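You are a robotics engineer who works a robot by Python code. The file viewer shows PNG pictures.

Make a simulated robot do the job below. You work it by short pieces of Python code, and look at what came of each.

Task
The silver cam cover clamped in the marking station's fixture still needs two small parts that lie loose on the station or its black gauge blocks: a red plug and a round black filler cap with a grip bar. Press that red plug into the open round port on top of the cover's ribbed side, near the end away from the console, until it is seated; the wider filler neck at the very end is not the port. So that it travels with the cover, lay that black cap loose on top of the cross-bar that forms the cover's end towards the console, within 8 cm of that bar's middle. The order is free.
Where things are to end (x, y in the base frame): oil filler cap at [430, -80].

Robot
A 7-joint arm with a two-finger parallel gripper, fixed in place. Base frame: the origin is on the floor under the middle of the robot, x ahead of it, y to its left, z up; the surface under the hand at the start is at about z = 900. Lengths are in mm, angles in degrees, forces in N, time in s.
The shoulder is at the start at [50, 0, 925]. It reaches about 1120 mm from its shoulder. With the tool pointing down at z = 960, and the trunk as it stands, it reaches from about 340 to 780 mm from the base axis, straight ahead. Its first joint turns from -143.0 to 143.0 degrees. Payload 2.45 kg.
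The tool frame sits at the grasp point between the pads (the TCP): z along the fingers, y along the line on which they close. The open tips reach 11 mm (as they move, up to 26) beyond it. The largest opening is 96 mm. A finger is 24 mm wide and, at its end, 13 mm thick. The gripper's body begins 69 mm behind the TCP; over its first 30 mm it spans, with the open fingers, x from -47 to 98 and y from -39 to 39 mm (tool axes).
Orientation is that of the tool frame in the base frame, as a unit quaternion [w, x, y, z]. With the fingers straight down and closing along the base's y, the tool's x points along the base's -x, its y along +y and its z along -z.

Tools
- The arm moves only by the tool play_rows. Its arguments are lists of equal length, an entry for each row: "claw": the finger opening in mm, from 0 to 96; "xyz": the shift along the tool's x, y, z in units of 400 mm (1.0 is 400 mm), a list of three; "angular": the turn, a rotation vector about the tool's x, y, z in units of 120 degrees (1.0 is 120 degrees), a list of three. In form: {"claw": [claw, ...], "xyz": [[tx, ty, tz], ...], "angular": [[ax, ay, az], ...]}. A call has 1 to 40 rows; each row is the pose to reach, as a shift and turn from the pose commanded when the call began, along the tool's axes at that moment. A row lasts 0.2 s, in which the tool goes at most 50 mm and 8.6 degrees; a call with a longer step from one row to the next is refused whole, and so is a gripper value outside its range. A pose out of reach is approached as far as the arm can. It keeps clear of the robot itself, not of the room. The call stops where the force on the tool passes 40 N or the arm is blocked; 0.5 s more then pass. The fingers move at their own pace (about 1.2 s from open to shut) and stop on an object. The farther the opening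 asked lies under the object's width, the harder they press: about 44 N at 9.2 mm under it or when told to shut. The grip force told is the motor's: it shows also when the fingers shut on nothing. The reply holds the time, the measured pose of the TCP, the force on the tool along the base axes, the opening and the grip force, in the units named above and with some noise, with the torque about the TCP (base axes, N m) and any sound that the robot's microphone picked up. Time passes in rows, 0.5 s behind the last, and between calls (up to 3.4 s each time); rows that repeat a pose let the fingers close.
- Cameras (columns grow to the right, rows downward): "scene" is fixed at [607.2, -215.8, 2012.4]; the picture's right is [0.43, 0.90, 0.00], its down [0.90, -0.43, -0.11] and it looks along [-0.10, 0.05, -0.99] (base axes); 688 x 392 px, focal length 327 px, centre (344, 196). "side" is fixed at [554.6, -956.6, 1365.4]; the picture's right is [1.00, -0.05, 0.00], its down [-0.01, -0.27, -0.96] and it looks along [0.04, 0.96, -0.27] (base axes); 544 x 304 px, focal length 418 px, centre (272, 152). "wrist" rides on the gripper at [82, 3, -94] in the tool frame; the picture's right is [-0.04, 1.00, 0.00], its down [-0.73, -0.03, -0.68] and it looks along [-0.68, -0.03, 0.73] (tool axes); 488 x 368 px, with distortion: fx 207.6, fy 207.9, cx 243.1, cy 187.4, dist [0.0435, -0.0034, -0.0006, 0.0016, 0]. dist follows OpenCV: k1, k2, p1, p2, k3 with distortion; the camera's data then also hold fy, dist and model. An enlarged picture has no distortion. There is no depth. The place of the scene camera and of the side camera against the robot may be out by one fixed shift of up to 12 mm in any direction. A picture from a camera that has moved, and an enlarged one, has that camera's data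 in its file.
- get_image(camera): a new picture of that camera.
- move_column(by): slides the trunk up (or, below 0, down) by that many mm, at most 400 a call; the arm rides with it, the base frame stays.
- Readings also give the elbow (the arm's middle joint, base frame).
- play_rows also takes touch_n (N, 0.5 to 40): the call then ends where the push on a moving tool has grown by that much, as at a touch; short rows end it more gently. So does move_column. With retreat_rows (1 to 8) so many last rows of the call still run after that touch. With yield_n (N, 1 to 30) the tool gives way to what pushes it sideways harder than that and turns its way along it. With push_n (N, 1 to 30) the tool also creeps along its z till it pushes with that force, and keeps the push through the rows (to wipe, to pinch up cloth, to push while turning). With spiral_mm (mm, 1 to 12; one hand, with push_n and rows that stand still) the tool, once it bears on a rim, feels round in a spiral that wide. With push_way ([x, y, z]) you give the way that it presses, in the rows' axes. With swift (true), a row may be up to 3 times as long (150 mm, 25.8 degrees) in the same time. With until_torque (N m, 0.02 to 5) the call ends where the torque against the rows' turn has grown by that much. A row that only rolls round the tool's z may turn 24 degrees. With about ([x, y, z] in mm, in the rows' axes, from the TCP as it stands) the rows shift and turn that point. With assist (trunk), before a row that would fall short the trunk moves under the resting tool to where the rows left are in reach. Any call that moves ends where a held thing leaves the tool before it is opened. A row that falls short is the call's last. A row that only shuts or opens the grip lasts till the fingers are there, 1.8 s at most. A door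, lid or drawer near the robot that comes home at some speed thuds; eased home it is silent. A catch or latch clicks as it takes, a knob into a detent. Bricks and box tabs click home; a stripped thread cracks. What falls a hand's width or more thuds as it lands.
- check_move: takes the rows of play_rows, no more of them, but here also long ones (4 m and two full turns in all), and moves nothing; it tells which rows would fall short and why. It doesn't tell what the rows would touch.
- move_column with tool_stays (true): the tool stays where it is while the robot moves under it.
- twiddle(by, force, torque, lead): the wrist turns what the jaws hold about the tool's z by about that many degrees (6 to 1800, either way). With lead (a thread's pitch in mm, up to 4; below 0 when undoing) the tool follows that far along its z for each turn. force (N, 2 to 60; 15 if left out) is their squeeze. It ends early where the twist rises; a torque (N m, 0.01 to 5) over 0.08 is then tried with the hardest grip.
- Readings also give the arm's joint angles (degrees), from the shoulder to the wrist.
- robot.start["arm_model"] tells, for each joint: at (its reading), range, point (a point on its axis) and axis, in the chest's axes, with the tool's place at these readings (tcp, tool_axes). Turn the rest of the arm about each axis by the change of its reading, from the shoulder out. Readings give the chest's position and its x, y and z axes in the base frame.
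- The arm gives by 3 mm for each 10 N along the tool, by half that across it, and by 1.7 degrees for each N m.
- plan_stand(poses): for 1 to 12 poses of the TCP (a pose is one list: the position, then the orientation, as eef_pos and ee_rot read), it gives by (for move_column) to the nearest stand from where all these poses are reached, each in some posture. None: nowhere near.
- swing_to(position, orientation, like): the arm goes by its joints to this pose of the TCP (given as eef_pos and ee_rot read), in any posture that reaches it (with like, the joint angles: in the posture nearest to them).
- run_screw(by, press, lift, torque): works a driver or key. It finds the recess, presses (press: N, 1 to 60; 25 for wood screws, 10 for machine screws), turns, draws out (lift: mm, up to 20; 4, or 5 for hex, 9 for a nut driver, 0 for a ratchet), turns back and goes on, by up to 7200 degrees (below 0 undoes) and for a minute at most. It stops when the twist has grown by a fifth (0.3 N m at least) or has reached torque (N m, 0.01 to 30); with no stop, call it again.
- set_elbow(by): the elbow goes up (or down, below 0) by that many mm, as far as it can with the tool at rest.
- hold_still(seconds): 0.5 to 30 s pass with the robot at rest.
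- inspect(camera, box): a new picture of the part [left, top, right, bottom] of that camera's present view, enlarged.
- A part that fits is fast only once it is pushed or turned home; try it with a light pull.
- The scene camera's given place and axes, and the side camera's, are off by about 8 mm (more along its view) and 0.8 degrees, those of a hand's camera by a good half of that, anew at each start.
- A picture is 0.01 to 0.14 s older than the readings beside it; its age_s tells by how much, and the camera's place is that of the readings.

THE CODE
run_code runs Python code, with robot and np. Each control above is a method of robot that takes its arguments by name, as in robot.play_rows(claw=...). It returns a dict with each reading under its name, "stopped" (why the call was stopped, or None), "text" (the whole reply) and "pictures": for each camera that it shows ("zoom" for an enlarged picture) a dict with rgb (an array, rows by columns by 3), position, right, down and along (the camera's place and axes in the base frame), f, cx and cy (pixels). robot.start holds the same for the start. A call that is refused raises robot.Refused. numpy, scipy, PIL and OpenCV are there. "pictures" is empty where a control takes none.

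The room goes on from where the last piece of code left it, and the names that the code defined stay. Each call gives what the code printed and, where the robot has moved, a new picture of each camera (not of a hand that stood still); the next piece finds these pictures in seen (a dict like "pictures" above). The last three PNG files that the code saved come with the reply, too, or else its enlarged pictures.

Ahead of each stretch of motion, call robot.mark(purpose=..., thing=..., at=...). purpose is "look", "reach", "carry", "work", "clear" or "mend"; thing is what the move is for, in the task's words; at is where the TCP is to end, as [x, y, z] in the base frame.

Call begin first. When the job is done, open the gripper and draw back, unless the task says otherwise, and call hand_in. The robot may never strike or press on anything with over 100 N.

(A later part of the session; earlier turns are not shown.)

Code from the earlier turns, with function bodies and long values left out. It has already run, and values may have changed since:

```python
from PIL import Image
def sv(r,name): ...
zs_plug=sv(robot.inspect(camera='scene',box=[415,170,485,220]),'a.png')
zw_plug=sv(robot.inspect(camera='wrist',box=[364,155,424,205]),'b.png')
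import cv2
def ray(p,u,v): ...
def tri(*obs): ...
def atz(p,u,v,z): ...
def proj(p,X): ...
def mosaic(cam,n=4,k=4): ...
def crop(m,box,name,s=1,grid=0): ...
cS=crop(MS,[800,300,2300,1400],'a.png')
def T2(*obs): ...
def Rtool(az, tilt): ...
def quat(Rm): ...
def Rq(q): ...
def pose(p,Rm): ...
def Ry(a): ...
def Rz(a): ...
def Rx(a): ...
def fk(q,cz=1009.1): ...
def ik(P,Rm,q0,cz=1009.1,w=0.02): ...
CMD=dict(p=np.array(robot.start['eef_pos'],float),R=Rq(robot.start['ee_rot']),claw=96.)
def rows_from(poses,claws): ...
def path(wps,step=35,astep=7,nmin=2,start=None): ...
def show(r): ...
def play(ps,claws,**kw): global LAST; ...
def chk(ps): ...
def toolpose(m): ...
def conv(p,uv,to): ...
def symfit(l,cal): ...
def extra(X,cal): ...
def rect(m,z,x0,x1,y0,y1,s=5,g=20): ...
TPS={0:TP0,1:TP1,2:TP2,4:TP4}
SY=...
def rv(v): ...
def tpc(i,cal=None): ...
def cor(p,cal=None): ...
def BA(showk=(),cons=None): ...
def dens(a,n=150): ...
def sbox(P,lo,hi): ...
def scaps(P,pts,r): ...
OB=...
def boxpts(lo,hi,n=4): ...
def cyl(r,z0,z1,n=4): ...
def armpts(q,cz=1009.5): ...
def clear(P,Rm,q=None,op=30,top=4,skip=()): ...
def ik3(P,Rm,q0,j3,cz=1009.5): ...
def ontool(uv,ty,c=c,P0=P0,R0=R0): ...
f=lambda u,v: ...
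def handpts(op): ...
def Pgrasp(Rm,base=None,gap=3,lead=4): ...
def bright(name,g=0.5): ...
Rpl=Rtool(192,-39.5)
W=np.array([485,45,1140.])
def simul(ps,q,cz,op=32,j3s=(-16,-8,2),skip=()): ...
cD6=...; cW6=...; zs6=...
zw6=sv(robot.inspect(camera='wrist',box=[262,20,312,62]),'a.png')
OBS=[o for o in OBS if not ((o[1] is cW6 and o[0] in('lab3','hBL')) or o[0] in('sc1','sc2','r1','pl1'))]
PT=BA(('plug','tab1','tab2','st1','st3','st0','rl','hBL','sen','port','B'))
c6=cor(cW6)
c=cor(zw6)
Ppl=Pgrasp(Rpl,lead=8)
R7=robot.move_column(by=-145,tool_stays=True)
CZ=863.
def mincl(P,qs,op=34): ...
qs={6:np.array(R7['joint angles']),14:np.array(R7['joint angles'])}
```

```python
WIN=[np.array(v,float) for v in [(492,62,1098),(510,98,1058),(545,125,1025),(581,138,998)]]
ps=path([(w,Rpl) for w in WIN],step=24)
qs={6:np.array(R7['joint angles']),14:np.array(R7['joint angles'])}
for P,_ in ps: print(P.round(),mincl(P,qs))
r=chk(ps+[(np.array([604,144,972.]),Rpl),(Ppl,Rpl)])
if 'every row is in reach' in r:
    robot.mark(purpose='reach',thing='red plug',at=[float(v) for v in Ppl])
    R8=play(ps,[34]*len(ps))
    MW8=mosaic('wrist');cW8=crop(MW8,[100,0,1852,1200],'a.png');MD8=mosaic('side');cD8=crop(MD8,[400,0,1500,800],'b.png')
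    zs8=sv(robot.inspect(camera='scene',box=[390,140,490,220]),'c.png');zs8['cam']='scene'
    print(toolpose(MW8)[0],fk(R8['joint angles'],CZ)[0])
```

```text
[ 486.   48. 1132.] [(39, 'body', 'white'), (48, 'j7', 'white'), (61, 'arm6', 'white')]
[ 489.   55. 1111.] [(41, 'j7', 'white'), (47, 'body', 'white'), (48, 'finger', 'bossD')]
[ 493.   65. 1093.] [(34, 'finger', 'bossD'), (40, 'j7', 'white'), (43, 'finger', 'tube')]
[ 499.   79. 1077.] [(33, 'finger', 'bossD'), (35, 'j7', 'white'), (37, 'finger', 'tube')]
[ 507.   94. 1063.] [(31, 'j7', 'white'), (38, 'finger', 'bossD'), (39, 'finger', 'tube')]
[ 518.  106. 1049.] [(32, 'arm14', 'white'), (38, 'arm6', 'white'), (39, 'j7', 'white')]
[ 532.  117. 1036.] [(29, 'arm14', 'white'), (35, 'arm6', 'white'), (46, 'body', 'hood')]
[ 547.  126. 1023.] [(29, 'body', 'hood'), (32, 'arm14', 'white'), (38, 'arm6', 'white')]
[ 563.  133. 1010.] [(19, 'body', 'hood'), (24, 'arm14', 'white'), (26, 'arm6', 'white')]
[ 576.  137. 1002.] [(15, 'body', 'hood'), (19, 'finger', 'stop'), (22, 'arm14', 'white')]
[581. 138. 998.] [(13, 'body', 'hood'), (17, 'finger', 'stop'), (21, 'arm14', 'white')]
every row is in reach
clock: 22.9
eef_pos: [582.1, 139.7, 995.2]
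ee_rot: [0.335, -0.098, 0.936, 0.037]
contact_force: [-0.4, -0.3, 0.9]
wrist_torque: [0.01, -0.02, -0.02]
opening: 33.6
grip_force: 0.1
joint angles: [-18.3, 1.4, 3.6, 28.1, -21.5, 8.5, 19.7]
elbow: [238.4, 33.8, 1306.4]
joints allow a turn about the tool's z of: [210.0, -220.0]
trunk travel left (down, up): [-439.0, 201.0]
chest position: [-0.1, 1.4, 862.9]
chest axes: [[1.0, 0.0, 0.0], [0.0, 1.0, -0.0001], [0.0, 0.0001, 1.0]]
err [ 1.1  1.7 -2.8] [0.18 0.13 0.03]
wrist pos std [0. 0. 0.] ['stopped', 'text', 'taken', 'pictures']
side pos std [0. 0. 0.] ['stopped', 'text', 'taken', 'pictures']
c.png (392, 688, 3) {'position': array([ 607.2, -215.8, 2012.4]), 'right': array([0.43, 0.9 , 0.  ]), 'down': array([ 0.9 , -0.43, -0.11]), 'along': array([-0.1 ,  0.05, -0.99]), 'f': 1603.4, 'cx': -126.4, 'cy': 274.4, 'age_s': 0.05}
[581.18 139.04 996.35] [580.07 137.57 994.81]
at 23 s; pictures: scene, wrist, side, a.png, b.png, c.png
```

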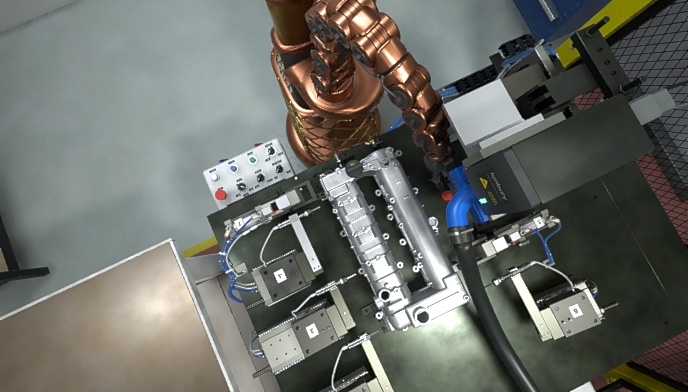

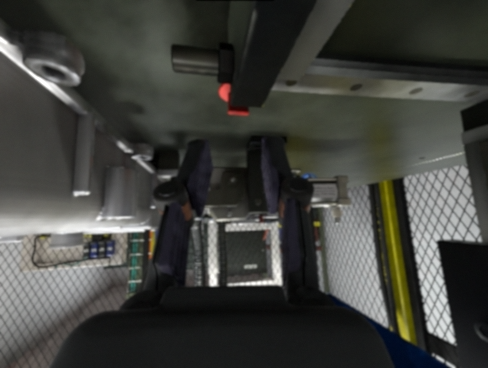

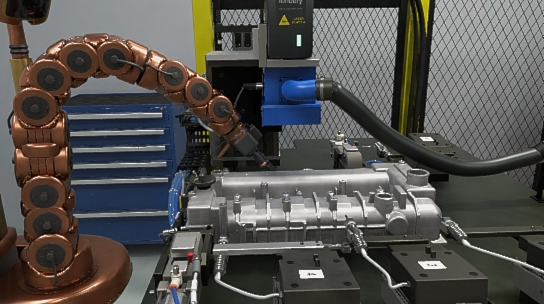

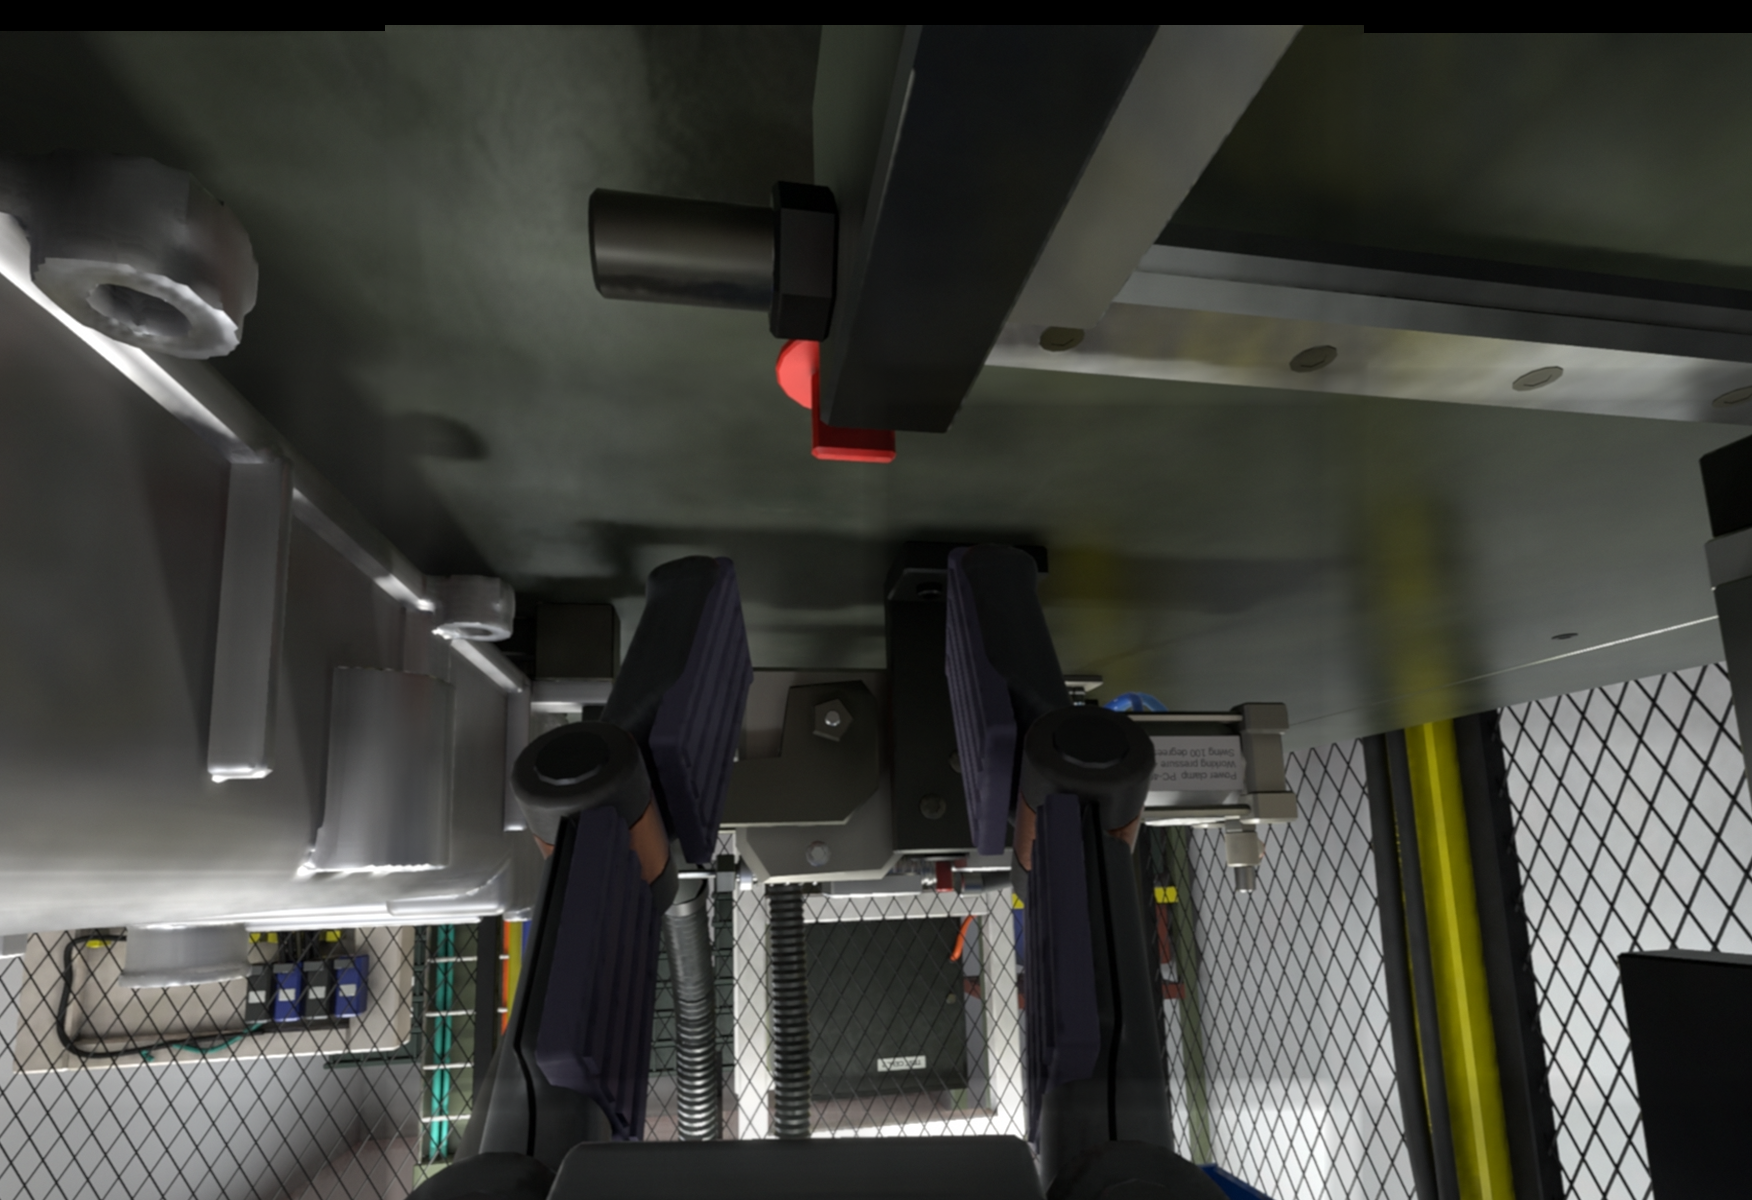

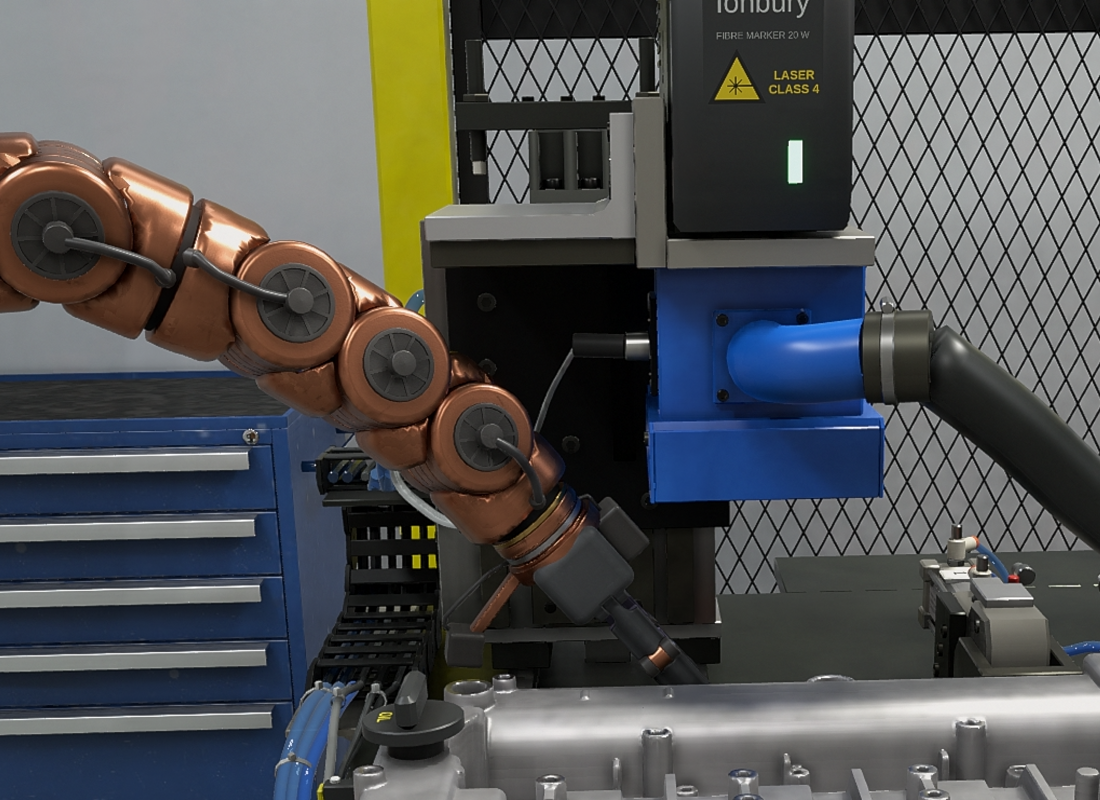

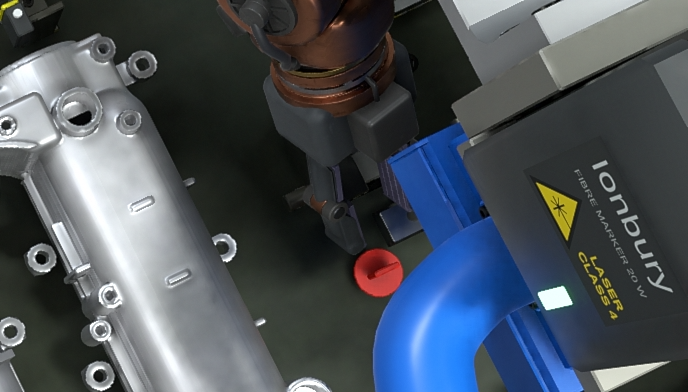

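```python
TPS[8]=toolpose(MW8);cW8['pid']=8;MW8['pid']=8
for k,uv in dict(tab1=(812,453),tab2=(896,458),st3=(829,426),st4=(947,432),spin=(593,243)).items(): OBS.append((k,cW8,uv))
SY['k34']+=[(8,cS,conv(zs8,(338,210),cS),(-1,-1))]
PT=BA(('plug','tab1','tab2','st1','st3','rl','port'))
tab=(PT['tab1']+PT['tab2'])/2
PLUG=np.array([tab[0],tab[1],tab[2]-19.0]);Ppl=Pgrasp(Rpl,gap=4.5,lead=8);print(PLUG,Ppl,tpc(8)[0])
CMD.update(p=tpc(8)[0].copy())
ps=path([(np.array([604,144,972.]),Rpl),(Ppl,Rpl)],step=14)
qs={0:np.array(R8['joint angles']),6:np.array(R8['joint angles'])}
for P,_ in ps: print(P.round(),mincl(P,qs),clear(P,Rpl,None,34,top=1))
```

```text
scene [-2.71 -7.89 16.29  0.33 -0.07 -0.28] sd [2.33 2.26 1.26 0.13 0.13 0.09]
side [ 1.82  4.42 14.78 -0.48 -0.68  0.49] sd [1.24 1.66 1.46 0.07 0.1  0.09]
wrist [ 4.24  3.23  2.47 -0.09  0.04  0.1 ] sd [0.22 0.94 0.76 0.09 0.09 0.08]
0 [ 0.06  0.25 -0.08  0.02  0.08  0.01] sd [0.43 0.46 0.44 0.08 0.08 0.06]
1 [ 0.18 -0.2   0.63 -0.02 -0.04 -0.01] sd [0.4  0.42 0.43 0.1  0.08 0.08]
2 [ 0.14  0.02 -0.26 -0.    0.01  0.04] sd [0.41 0.43 0.42 0.1  0.09 0.08]
4 [-0.02 -0.2  -0.31  0.01  0.03 -0.04] sd [0.41 0.48 0.4  0.08 0.08 0.07]
6 [-0.29  0.62  0.23  0.13 -0.02 -0.06] sd [0.48 0.52 0.45 0.09 0.08 0.08]
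8 [-0.04 -0.49 -0.08 -0.04 -0.04 -0.  ] sd [0.51 0.52 0.5  0.1  0.1  0.1 ]
rms 0.566888725456014
plug [628.96 150.22 913.95] [1.29 0.86 1.7 ]
tab1 [629.23 140.86 933.38] [1.19 0.65 1.46]
tab2 [629.23 159.21 933.28] [1.22 0.7  1.47]
st1 [505.08 137.21 954.26] [1.04 1.13 1.88]
st3 [576.61 137.05 956.  ] [1.07 0.63 1.42]
rl [615.98 168.65 918.32] [1.3  0.93 1.69]
port [ 803.7  -183.05 1038.59] [0.84 0.78 1.37]
k96 [ 12.44  61.43 -39.54] [0.34 0.44 1.27]
k40 [ 12.42  33.12 -24.52] [0.34 0.19 1.31]
k11 [ 12.43  18.15 -23.93] [0.35 0.22 1.31]
k34 [ 12.45  30.05 -24.47] [0.35 0.27 1.34]
[629.23 150.03 914.33] [621.5  148.39 945.12] [581.13 138.55 996.27]
[585. 139. 993.] [(14, 'body', 'hood'), (15, 'finger', 'stop'), (25, 'arm0', 'sensor')] [(14, 'body', 'hood')]
[594. 142. 984.] [(14, 'body', 'hood'), (17, 'finger', 'stop'), (19, 'arm0', 'sensor')] [(14, 'body', 'hood')]
[602. 143. 975.] [(17, 'arm0', 'sensor'), (17, 'finger', 'stop'), (22, 'body', 'hood')] [(17, 'finger', 'stop')]
[609. 145. 966.] [(16, 'arm0', 'sensor'), (17, 'finger', 'stop'), (18, 'j7', 'hood')] [(17, 'finger', 'stop')]
[615. 147. 956.] [(15, 'finger', 'stop'), (15, 'j7', 'hood'), (18, 'arm0', 'sensor')] [(10, 'finger', 'rail')]
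[620. 148. 948.] [(14, 'cam', 'stop'), (14, 'finger', 'stop'), (17, 'j7', 'hood')] [(5, 'finger', 'rail')]
[621. 148. 945.] [(11, 'cam', 'stop'), (13, 'finger', 'stop'), (17, 'j7', 'hood')] [(6, 'finger', 'rail')]
at 23 s; pictures: none, as the robot has not moved
```

```python
robot.mark(purpose='reach',thing='red plug',at=[float(v) for v in Ppl])
R9=play(ps,[30]*len(ps),touch_n=6)
MW9=mosaic('wrist');cW9=crop(MW9,[500,300,1400,1000],'a.png',s=1.4);bright('a.png',.6)
zs9=sv(robot.inspect(camera='scene',box=[415,170,485,220]),'c.png');zs9['cam']='scene'
print(toolpose(MW9)[0],fk(R9['joint angles'],CZ)[0])
```

```text
clock: 26.0
eef_pos: [620.4, 148.2, 946.6]
ee_rot: [0.335, -0.098, 0.936, 0.037]
contact_force: [-0.8, 0.6, 0.5]
wrist_torque: [0.0, -0.02, 0.03]
opening: 29.6
grip_force: 0.1
joint angles: [-17.3, 4.4, 2.6, 27.6, -21.0, 6.0, 20.2]
elbow: [287.7, 56.0, 1274.9]
joints allow a turn about the tool's z of: [210.0, -220.0]
trunk travel left (down, up): [-439.0, 201.0]
chest position: [-0.1, 1.4, 862.9]
chest axes: [[1.0, 0.0, 0.0], [0.0, 1.0, -0.0002], [0.0, 0.0002, 1.0]]
err [-1.1  -0.19  1.48] [0.18 0.13 0.03]
wrist pos std [0. 0. 0.] ['stopped', 'text', 'taken', 'pictures']
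c.png (392, 688, 3) {'position': array([ 607.2, -215.8, 2012.4]), 'right': array([0.43, 0.9 , 0.  ]), 'down': array([ 0.9 , -0.43, -0.11]), 'along': array([-0.1 ,  0.05, -0.99]), 'f': 2565.5, 'cx': -487.0, 'cy': 203.8, 'age_s': 0.038}
[621.12 148.14 945.38] [621.39 147.78 945.63]
at 26 s; pictures: scene, wrist, side, a.png, c.png
```

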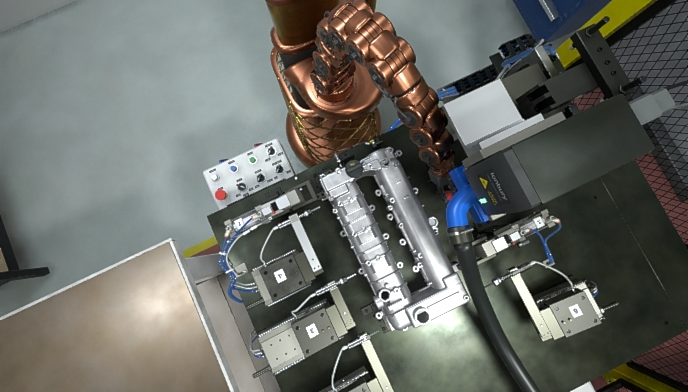

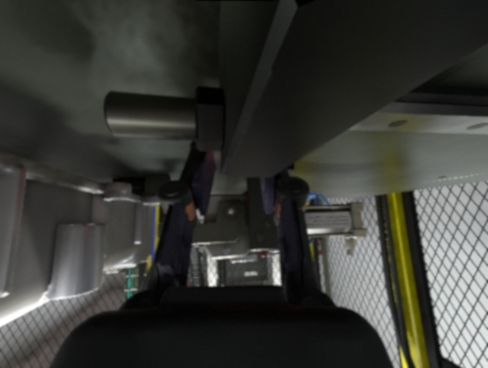

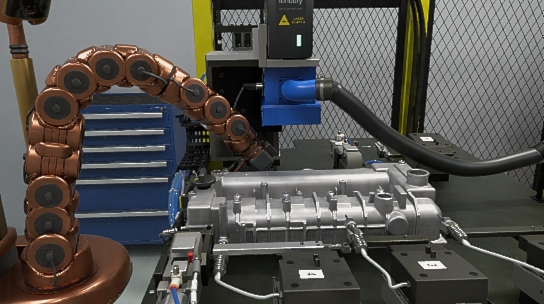

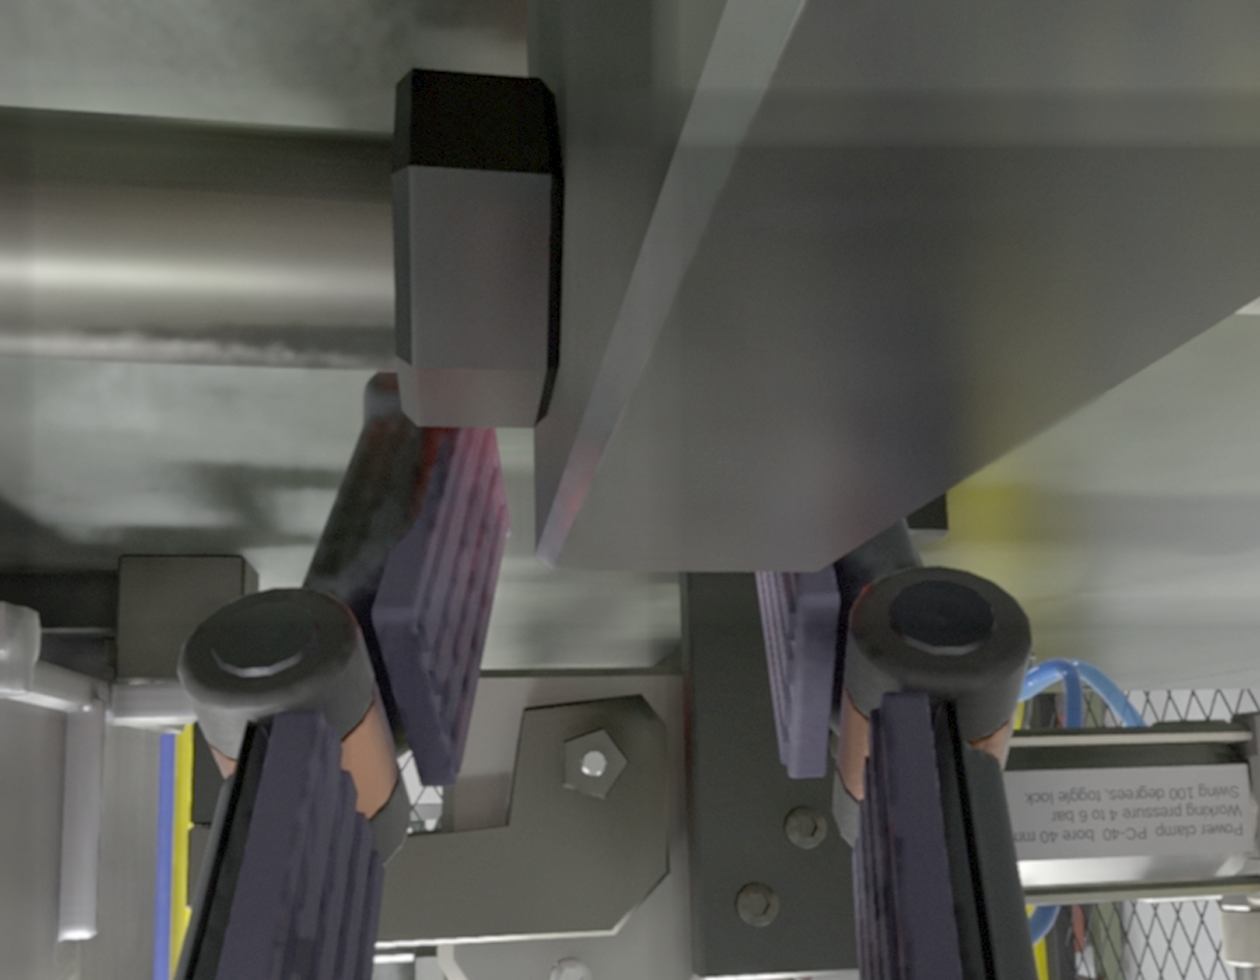

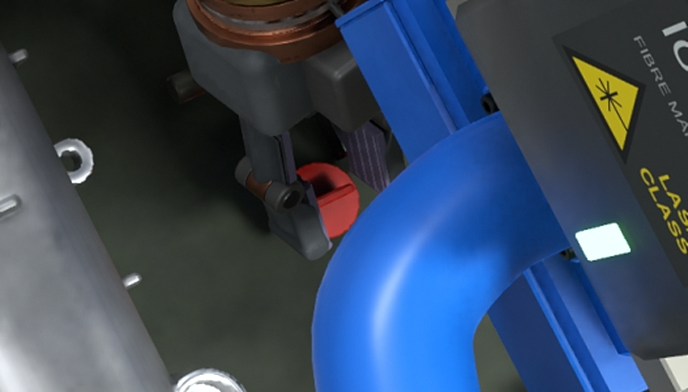

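```python
P9,Rt9=toolpose(MW9)
z=crop(zs9,[220,110,420,280],'a.png',s=5);im=z['rgb'].copy();c=cor(z)
def draw(im,c,pts,col):
    uv=np.array([proj(c,p) for p in pts]).round().astype(np.int32);cv2.polylines(im,[uv],False,col,1)
for s in(-1,1): draw(im,c,[P9+Rt9@np.array(v) for v in[(11,s*14.8,-15),(11,s*14.8,24),(-11,s*14.8,24),(-11,s*14.8,-15)]],(0,255,0))
draw(im,c,[PT['tab1']-[0,0,19],PT['tab1'],PT['tab2'],PT['tab2']-[0,0,19]],(255,255,0))
cv2.circle(im,tuple(int(v) for v in proj(c,P9+Rt9@np.array([-12.4,-28,-24.3]))),4,(0,255,255))
Image.fromarray(im).save('a.png');bright('a.png',.7)
for k in('tab1','tab2'): print(Rt9.T@(PT[k]-P9),Rt9.T@(PT[k]-[0,0,19]-P9))
```

```text
[ 2.56 -8.82 13.35] [14.57 -8.88 28.08]
[-0.26  9.14 15.84] [11.75  9.08 30.57]
at 26 s; pictures: a.png
```

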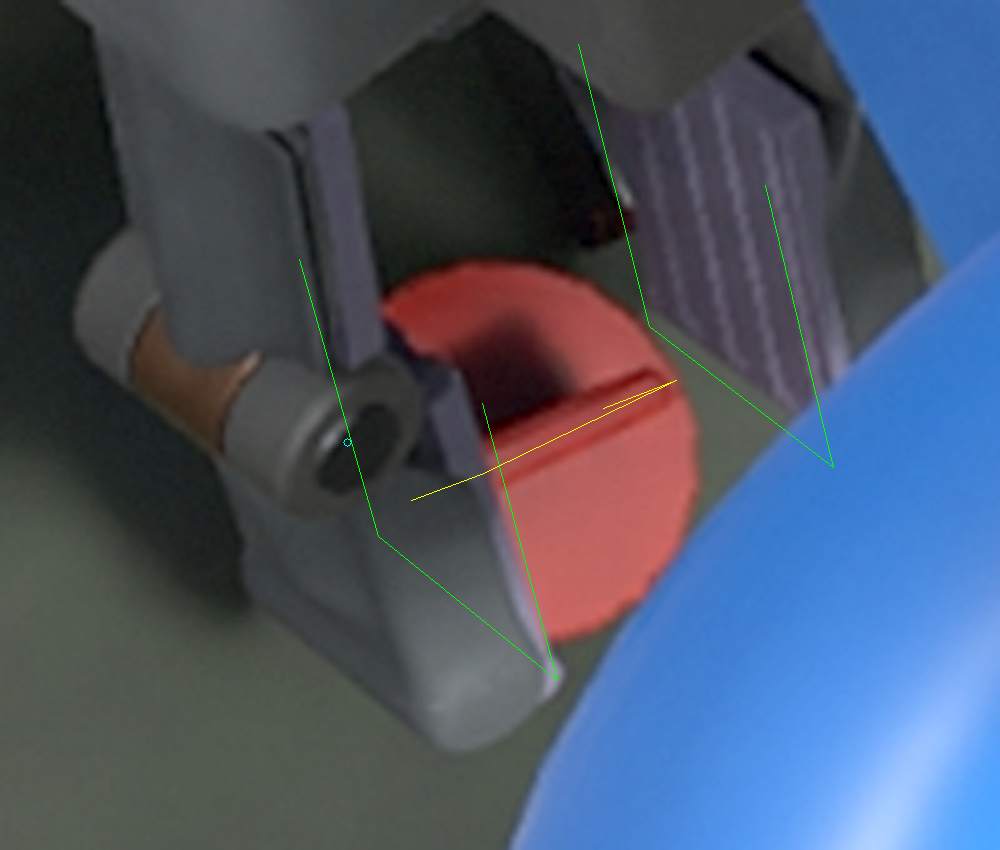

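```python
robot.mark(purpose='reach',thing='red plug',at=[float(v) for v in Ppl])
R10=play([(Ppl,Rpl)],[0])
zs10=sv(robot.inspect(camera='scene',box=[425,178,470,215]),'c.png');zs10['cam']='scene';bright('c.png',.7)
```

```text
clock: 27.0
eef_pos: [620.5, 148.3, 946.6]
ee_rot: [0.335, -0.098, 0.936, 0.037]
contact_force: [-0.2, -0.5, 0.7]
mean force: [-0.11, -0.08, -0.07]
wrist_torque: [0.0, 0.01, -0.02]
opening: 18.5
grip_force: 39.4
joint angles: [-17.3, 4.4, 2.6, 27.6, -20.9, 6.0, 20.2]
elbow: [287.7, 56.0, 1274.9]
joints allow a turn about the tool's z of: [210.0, -220.0]
trunk travel left (down, up): [-439.0, 201.0]
chest position: [-0.1, 1.4, 862.9]
chest axes: [[1.0, 0.0, 0.0], [0.0, 1.0, -0.0001], [0.0, 0.0001, 1.0]]
err [-1.   -0.09  1.48] [0.18 0.13 0.03]
c.png (392, 688, 3) {'position': array([ 607.2, -215.8, 2012.4]), 'right': array([0.43, 0.9 , 0.  ]), 'down': array([ 0.9 , -0.43, -0.11]), 'along': array([-0.1 ,  0.05, -0.99]), 'f': 3466.9, 'cx': -752.5, 'cy': 190.7, 'age_s': 0.04}
at 27 s; pictures: scene, wrist, side, c.png
```

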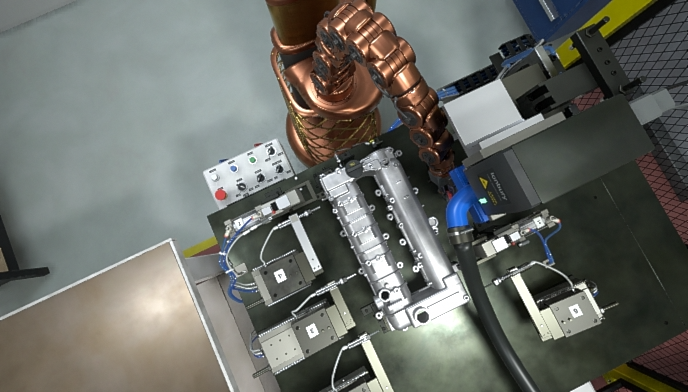

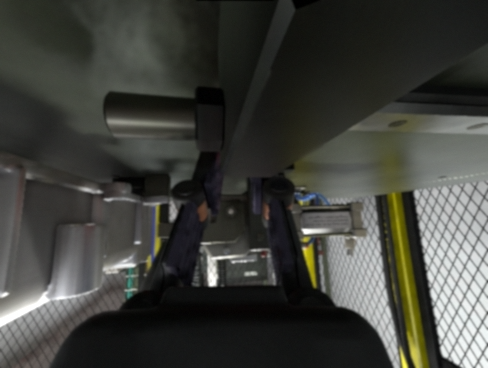

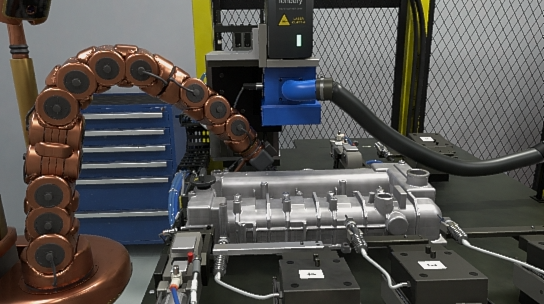

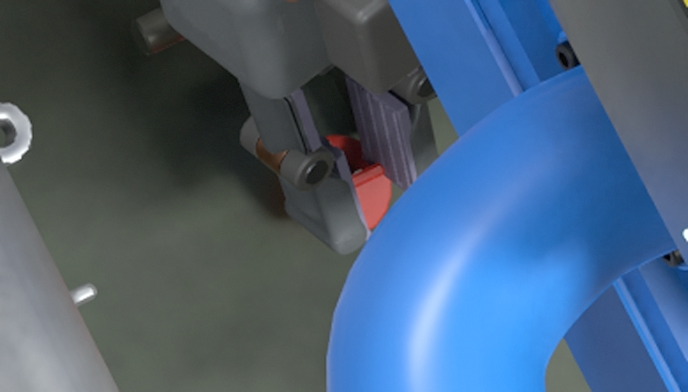

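```python
Pg=np.array([621.1,148.2,945.7]);Rg=Rpl
plug_t=Rg.T@(np.array([629.2,150,914.3])-Pg);up_t=Rg.T@np.array([0,0,1.])
PLP=(np.vstack([cyl(17,-2.5,0,2),cyl(13.5,-12,-3,2)])@Rg)+plug_t
_hp=handpts
def handpts(op,_hp=_hp):
    d=_hp(op)
    if HELD: d['plug']=PLP
    return d
HELD=True
for z,xs,ys in [(965,(606,612,618),(125,135,145)),(985,(590,597,604),(105,115,125)),(1005,(570,580,590),(92,102,112)),(1030,(555,570,585),(85,95,105)),(1060,(545,565,585),(65,80,95)),(1090,(550,575,600),(20,40,60))]:
    res=sorted((([c[0] for c in m],x,y,m) for x in xs for y in ys for m in [mincl(np.array([x,y,z],float),qs,19)]),reverse=True)
    for r_ in res[:3]: print(z,r_[1:])
```

```text
965 (612, 135, [(15, 'j7', 'hood'), (17, 'finger', 'stop'), (17, 'plug', 'rail')])
965 (612, 125, [(15, 'j7', 'hood'), (16, 'finger', 'stop'), (22, 'finger', 'pin')])
965 (606, 125, [(13, 'finger', 'stop'), (18, 'finger', 'pin'), (21, 'j7', 'hood')])
985 (597, 105, [(15, 'body', 'hood'), (20, 'finger', 'stop'), (21, 'plug', 'pin')])
985 (590, 105, [(14, 'plug', 'pin'), (15, 'finger', 'stop'), (18, 'finger', 'pin')])
985 (597, 115, [(13, 'body', 'hood'), (18, 'plug', 'pin'), (18, 'plug', 'stop')])
1005 (580, 92, [(16, 'body', 'hood'), (17, 'plug', 'flange'), (17, 'plug', 'pin')])
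1005 (580, 102, [(15, 'body', 'hood'), (15, 'plug', 'pin'), (21, 'plug', 'stop')])
1005 (570, 102, [(13, 'plug', 'pin'), (20, 'plug', 'stop'), (23, 'body', 'hood')])
1030 (555, 95, [(28, 'body', 'hood'), (30, 'plug', 'flange'), (32, 'arm0', 'white')])
1030 (555, 105, [(25, 'body', 'hood'), (33, 'arm0', 'white'), (34, 'plug', 'pin')])
1030 (555, 85, [(23, 'cam', 'bossD'), (24, 'finger', 'tube'), (24, 'plug', 'flange')])
1060 (545, 65, [(19, 'plug', 'tube'), (20, 'finger', 'tube'), (23, 'arm0', 'white')])
1060 (585, 65, [(17, 'arm6', 'white'), (19, 'plug', 'tube'), (20, 'finger', 'tube')])
1060 (565, 65, [(17, 'arm6', 'white'), (19, 'plug', 'tube'), (20, 'finger', 'tube')])
1090 (550, 40, [(22, 'plug', 'tube'), (34, 'finger', 'tube'), (35, 'arm0', 'white')])
1090 (600, 40, [(22, 'plug', 'tube'), (34, 'arm0', 'white'), (34, 'arm6', 'white')])
1090 (575, 40, [(22, 'plug', 'tube'), (34, 'arm0', 'white'), (34, 'arm6', 'white')])
at 27 s; pictures: none, as the robot has not moved
```

```python
PORT=PT['port'].copy();Rpo=Rtool(178,-39.5)
Pseat=PORT+[0,0,2]-Rpo@plug_t;print(Pseat)
CMD.update(p=Pg.copy())
w1=[(np.array(v,float),Rpl) for v in [(613,138,966),(597,111,986),(578,101,1007),(555,97,1032),(545,82,1064),(553,38,1100)]]
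w2=[(np.array([620,-60,1122.]),Rtool(186,-39.5)),(np.array([745,-160,1118.]),Rtool(179,-39.5)),(Pseat+[0,0,24],Rpo)]
dense=path(w1+w2,step=1.0,astep=.5)
D=np.r_[0,np.cumsum([np.linalg.norm(a[0]-b[0]) for a,b in zip(dense[:-1],dense[1:])])]
steps=[7,14,17,18,18,18,20,24,28,32,36];tail=[32,22,10];rem=D[-1]-sum(steps)-sum(tail);n=int(np.ceil(rem/40));steps+=[rem/n]*n+tail
ps=[dense[min(np.searchsorted(D,s),len(dense)-1)] for s in np.cumsum(steps)];ps[-1]=dense[-1]
q=simul(ps,R10['joint angles'],CZ,op=19,j3s=(-2,6))
r=chk(ps+[(Pseat-[0,0,10],Rpo)])
```

```text
[ 795.41 -182.84 1071.99]
[619. 146. 953.] [(6, 'plug', 'rail'), (8, 'finger', 'rail')] [(19, 'sensor', 4, 6), (23, 'hood', -37, 7)]
[614. 139. 964.] [(14, 'j7', 'hood'), (14, 'plug', 'rail')] [(20, 'sensor', 5, 7), (26, 'sensor', -34, 7)]
[607. 127. 975.] [(20, 'finger', 'stop'), (20, 'j7', 'hood')] [(28, 'sensor', 8, 7), (34, 'sensor', -31, 8)]
[600. 114. 983.] [(14, 'body', 'hood'), (20, 'finger', 'stop')] [(31, 'white', 11, 7), (42, 'white', -28, 8)]
[589. 105. 995.] [(15, 'body', 'hood'), (16, 'plug', 'pin')] [(22, 'white', 12, 8), (37, 'white', -25, 8)]
[ 577.  101. 1008.] [(16, 'body', 'hood'), (16, 'plug', 'pin')] [(20, 'white', 12, 9), (36, 'white', -24, 9)]
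[ 563.   99. 1022.] [(20, 'body', 'hood'), (28, 'plug', 'flange')] [(27, 'white', 11, 9), (41, 'white', -23, 10)]
[ 551.   94. 1041.] [(32, 'body', 'hood'), (36, 'cam', 'bossD')] [(20, 'white', 11, 11), (31, 'white', -22, 11)]
[ 545.   81. 1065.] [(31, 'j7', 'white'), (36, 'finger', 'tube')] [(6, 'white', 12, 12), (18, 'white', -18, 12)]
[ 548.   59. 1088.] [(31, 'j7', 'white'), (31, 'plug', 'tube')] [(17, 'white', 15, 14), (19, 'white', -13, 14)]
[ 556.   28. 1104.] [(31, 'plug', 'tube'), (41, 'plug', 'cover')] [(44, 'white', 18, 15), (44, 'white', -9, 15)]
[ 574.   -4. 1114.] [(28, 'plug', 'cover'), (38, 'plug', 'tube')] [(72, 'white', 19, 17), (72, 'white', -6, 16)]
[ 597.  -34. 1120.] [(34, 'plug', 'cover'), (46, 'plug', 'tube')] [(98, 'white', 20, 17), (97, 'white', -5, 17)]
[ 623.  -63. 1122.] [(37, 'plug', 'cover'), (53, 'finger', 'cover')] [(111, 'laser', 19, 18), (110, 'laser', -3, 18)]
[ 650.  -90. 1122.] [(36, 'plug', 'cover'), (53, 'finger', 'cover')] [(119, 'laser', 19, 19), (119, 'laser', -2, 18)]
[ 679. -115. 1121.] [(36, 'plug', 'cover'), (52, 'finger', 'cover')] [(125, 'elbow', 18, 20), (125, 'elbow', -1, 19)]
[ 709. -138. 1120.] [(35, 'plug', 'cover'), (51, 'finger', 'cover')] [(124, 'elbow', 17, 21), (123, 'elbow', -1, 21)]
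[ 742. -158. 1118.] [(33, 'plug', 'cover'), (49, 'finger', 'cover')] [(123, 'elbow', 15, 22), (123, 'elbow', 0, 22)]
[ 770. -172. 1110.] [(25, 'plug', 'cover'), (41, 'finger', 'cover')] [(125, 'elbow', 14, 23), (125, 'elbow', 1, 24)]
[ 788. -180. 1100.] [(15, 'plug', 'cover'), (28, 'plug', 'farbar')] [(120, 'cap', 13, 24), (120, 'cap', 2, 24)]
[ 795. -183. 1096.] [(11, 'plug', 'cover'), (19, 'plug', 'farbar')] [(109, 'cap', 13, 24), (108, 'cap', 2, 25)]
every row is in reach
at 27 s; pictures: scene, wrist, side
```

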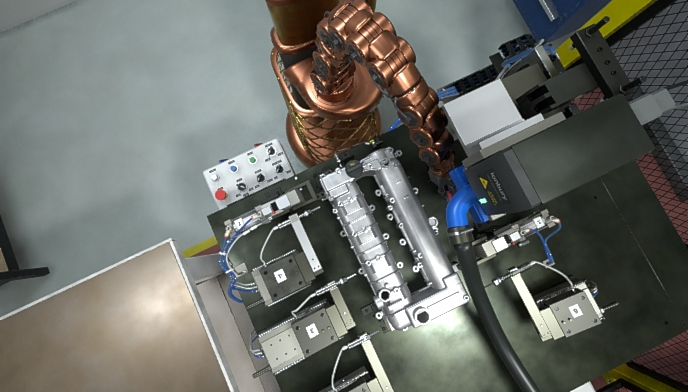

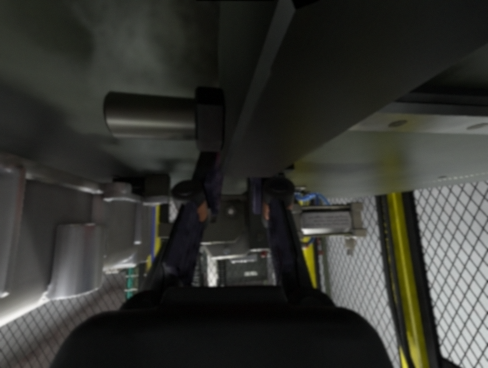

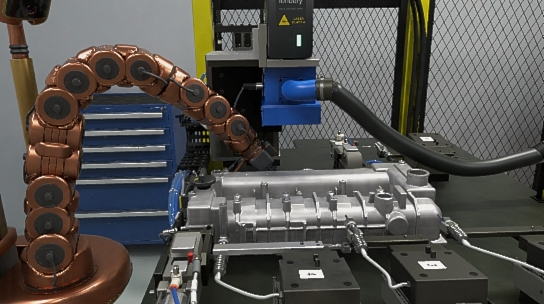

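```python
w1=[(np.array(v,float),Rpl) for v in [(613,138,966),(597,111,986),(577,101,1007),(549,98,1032),(527,82,1064),(535,34,1100)]]
w2=[(np.array([610,-62,1122.]),Rtool(186,-39.5)),(np.array([745,-160,1118.]),Rtool(179,-39.5)),(Pseat+[0,0,24],Rpo)]
dense=path(w1+w2,step=1.0,astep=.5)
D=np.r_[0,np.cumsum([np.linalg.norm(a[0]-b[0]) for a,b in zip(dense[:-1],dense[1:])])]
steps=[7,13,16,17,18,18,20,22,24,26,30,35];tail=[32,22,10];rem=D[-1]-sum(steps)-sum(tail);n=int(np.ceil(rem/40));steps+=[rem/n]*n+tail
ps=[dense[min(np.searchsorted(D,s),len(dense)-1)] for s in np.cumsum(steps)];ps[-1]=dense[-1]
q=simul(ps[:14],R10['joint angles'],CZ,op=19,j3s=(0,7))
ok=min(clear(P,Rm,None,19,top=1,skip=[('plug','rail'),('finger','rail')])[0][0] for P,Rm in ps);print(ok)
r=chk(ps)
if ok>=10 and 'every row is in reach' in r:
    robot.mark(purpose='carry',thing='red plug',at=[float(v) for v in Pseat])
    R11=play(ps,[0]*len(ps))
    MW11=mosaic('wrist');cW11=crop(MW11,[500,150,1400,850],'a.png',s=1.6)
    zd11=sv(robot.inspect(camera='side',box=[355,160,415,210]),'b.png');zd11['cam']='side'
    zs11=sv(robot.inspect(camera='scene',box=[355,270,415,320]),'c.png');zs11['cam']='scene'
    print(toolpose(MW11)[0],fk(R11['joint angles'],CZ)[0])
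```

```text
[619. 146. 953.] [(6, 'plug', 'rail'), (8, 'finger', 'rail')] [(19, 'sensor', -7, 6), (22, 'hood', -41, 7)]
[614. 140. 963.] [(13, 'j7', 'hood'), (13, 'plug', 'rail')] [(21, 'sensor', -5, 6), (28, 'sensor', -38, 8)]
[608. 129. 974.] [(20, 'finger', 'stop'), (20, 'j7', 'hood')] [(27, 'sensor', -3, 7), (34, 'sensor', -35, 8)]
[601. 116. 982.] [(16, 'body', 'hood'), (20, 'finger', 'stop')] [(35, 'white', 0, 7), (42, 'white', -32, 8)]
[591. 106. 993.] [(15, 'body', 'hood'), (17, 'plug', 'pin')] [(28, 'white', 2, 8), (40, 'white', -30, 9)]
[ 579.  101. 1005.] [(15, 'plug', 'pin'), (16, 'body', 'hood')] [(27, 'white', 3, 8), (39, 'white', -28, 9)]
[ 564.  100. 1018.] [(20, 'body', 'hood'), (25, 'plug', 'pin')] [(33, 'white', 2, 9), (43, 'white', -28, 10)]
[ 548.   98. 1033.] [(34, 'body', 'hood'), (35, 'plug', 'flange')] [(33, 'white', 2, 10), (41, 'white', -27, 11)]
[ 533.   90. 1051.] [(36, 'finger', 'tube'), (39, 'j7', 'white')] [(25, 'white', 3, 11), (35, 'white', -25, 12)]
[ 527.   76. 1071.] [(29, 'j7', 'white'), (34, 'plug', 'tube')] [(15, 'white', 5, 12), (30, 'white', -21, 13)]
[ 531.   54. 1089.] [(29, 'plug', 'tube'), (38, 'finger', 'tube')] [(30, 'white', 9, 14), (26, 'white', -16, 14)]
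[ 539.   23. 1104.] [(30, 'plug', 'tube'), (36, 'plug', 'cover')] [(52, 'white', 12, 15), (54, 'white', -12, 15)]
[ 560.   -9. 1114.] [(28, 'plug', 'cover'), (38, 'plug', 'tube')] [(77, 'white', 14, 16), (77, 'white', -9, 16)]
[ 586.  -38. 1120.] [(35, 'plug', 'cover'), (47, 'plug', 'tube')] [(102, 'white', 14, 17), (101, 'white', -7, 17)]
11
every row is in reach
clock: 32.0
eef_pos: [796.4, -182.7, 1094.7]
ee_rot: [0.335, 0.016, 0.942, -0.004]
contact_force: [-0.2, -0.1, -0.2]
wrist_torque: [0.02, -0.03, 0.05]
opening: 18.5
grip_force: 44.2
joint angles: [-12.1, 17.8, 16.3, -0.6, -6.4, 28.6, -21.2]
elbow: [439.5, -91.5, 1212.0]
joints allow a turn about the tool's z of: [190.0, -150.0]
trunk travel left (down, up): [-439.0, 201.0]
chest position: [-0.1, 1.3, 862.9]
chest axes: [[1.0, 0.0, 0.0], [0.0, 1.0, 0.0], [0.0, 0.0, 1.0]]
err [ 0.99  0.14 -1.29] [0.19 0.34 0.12]
wrist pos std [0. 0. 0.] ['stopped', 'text', 'taken', 'pictures']
b.png (304, 544, 3) {'position': array([ 554.6, -956.6, 1365.4]), 'right': array([ 1.  , -0.05,  0.  ]), 'down': array([-0.01, -0.27, -0.96]), 'along': array([ 0.04,  0.96, -0.27]), 'f': 2539.1, 'cx': -415.0, 'cy': -48.6, 'age_s': 0.041}
c.png (392, 688, 3) {'position': array([ 607.2, -215.8, 2012.4]), 'right': array([0.43, 0.9 , 0.  ]), 'down': array([ 0.9 , -0.43, -0.11]), 'along': array([-0.1 ,  0.05, -0.99]), 'f': 2565.5, 'cx': 22.6, 'cy': -580.2, 'age_s': 0.03}
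[ 795.71 -182.98 1094.02] [ 796.26 -185.09 1096.73]
at 32 s; pictures: scene, wrist, side, a.png, b.png, c.png
```

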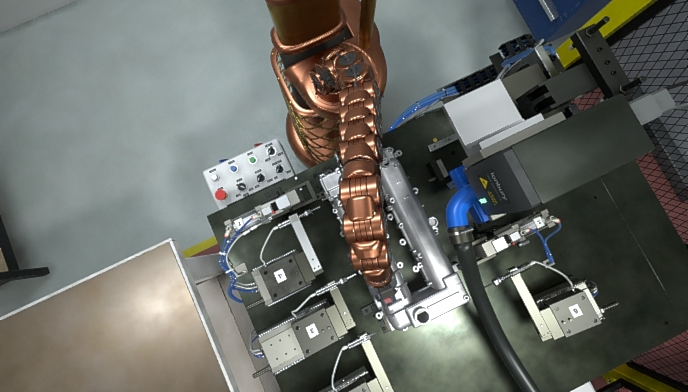

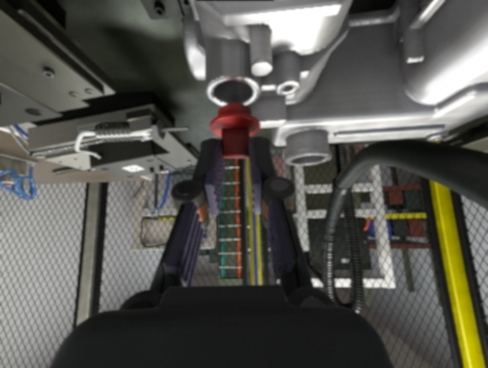

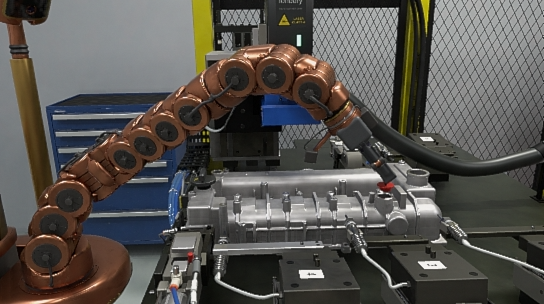

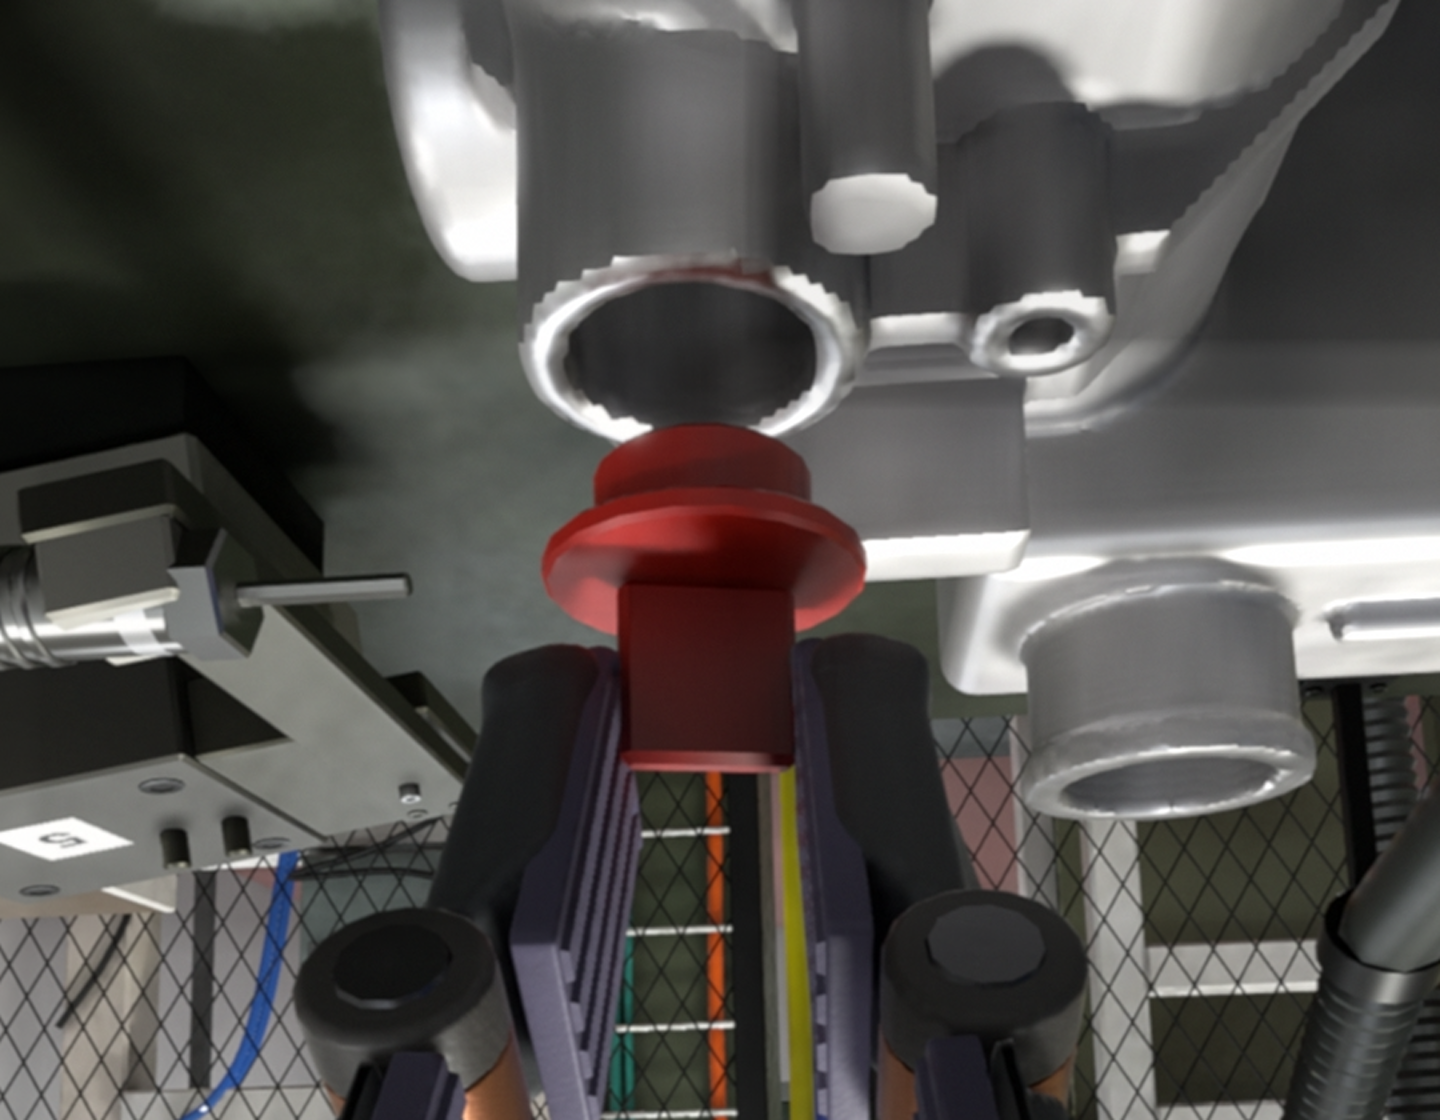

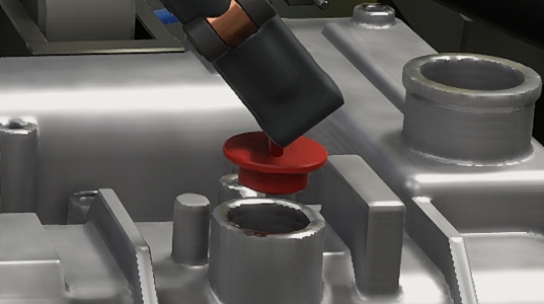

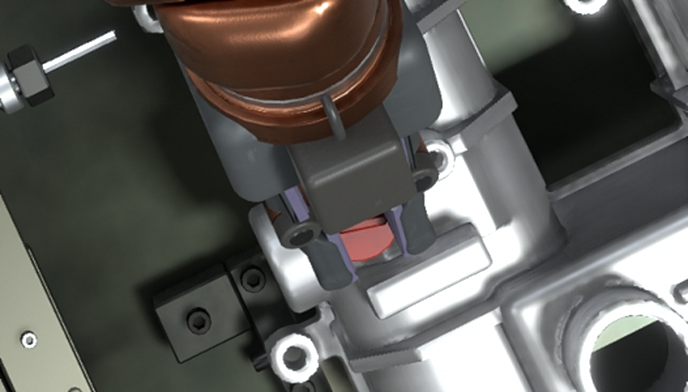

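```python
TPS[11]=toolpose(MW11);cW11['pid']=11;MW11['pid']=11
def avgzoom(cam,box,n=4):
    l=[robot.inspect(camera=cam,box=box)['pictures']['zoom'] for _ in range(n)];p=dict(l[0]);p['rgb']=np.mean([x['rgb'] for x in l],0).astype(np.uint8);p['cam']=cam;return p
zd=avgzoom('side',[358,165,412,215]);zw=avgzoom('wrist',[195,70,275,165]);zw['pid']=11
zd11b=crop(zd,[192,70,352,230],'a.png',s=7);bright('a.png',.7)
zw11b=crop(zw,[100,0,400,372],'b.png',s=3.2);bright('b.png',.7)
```

```text
at 32 s; pictures: a.png, b.png
```

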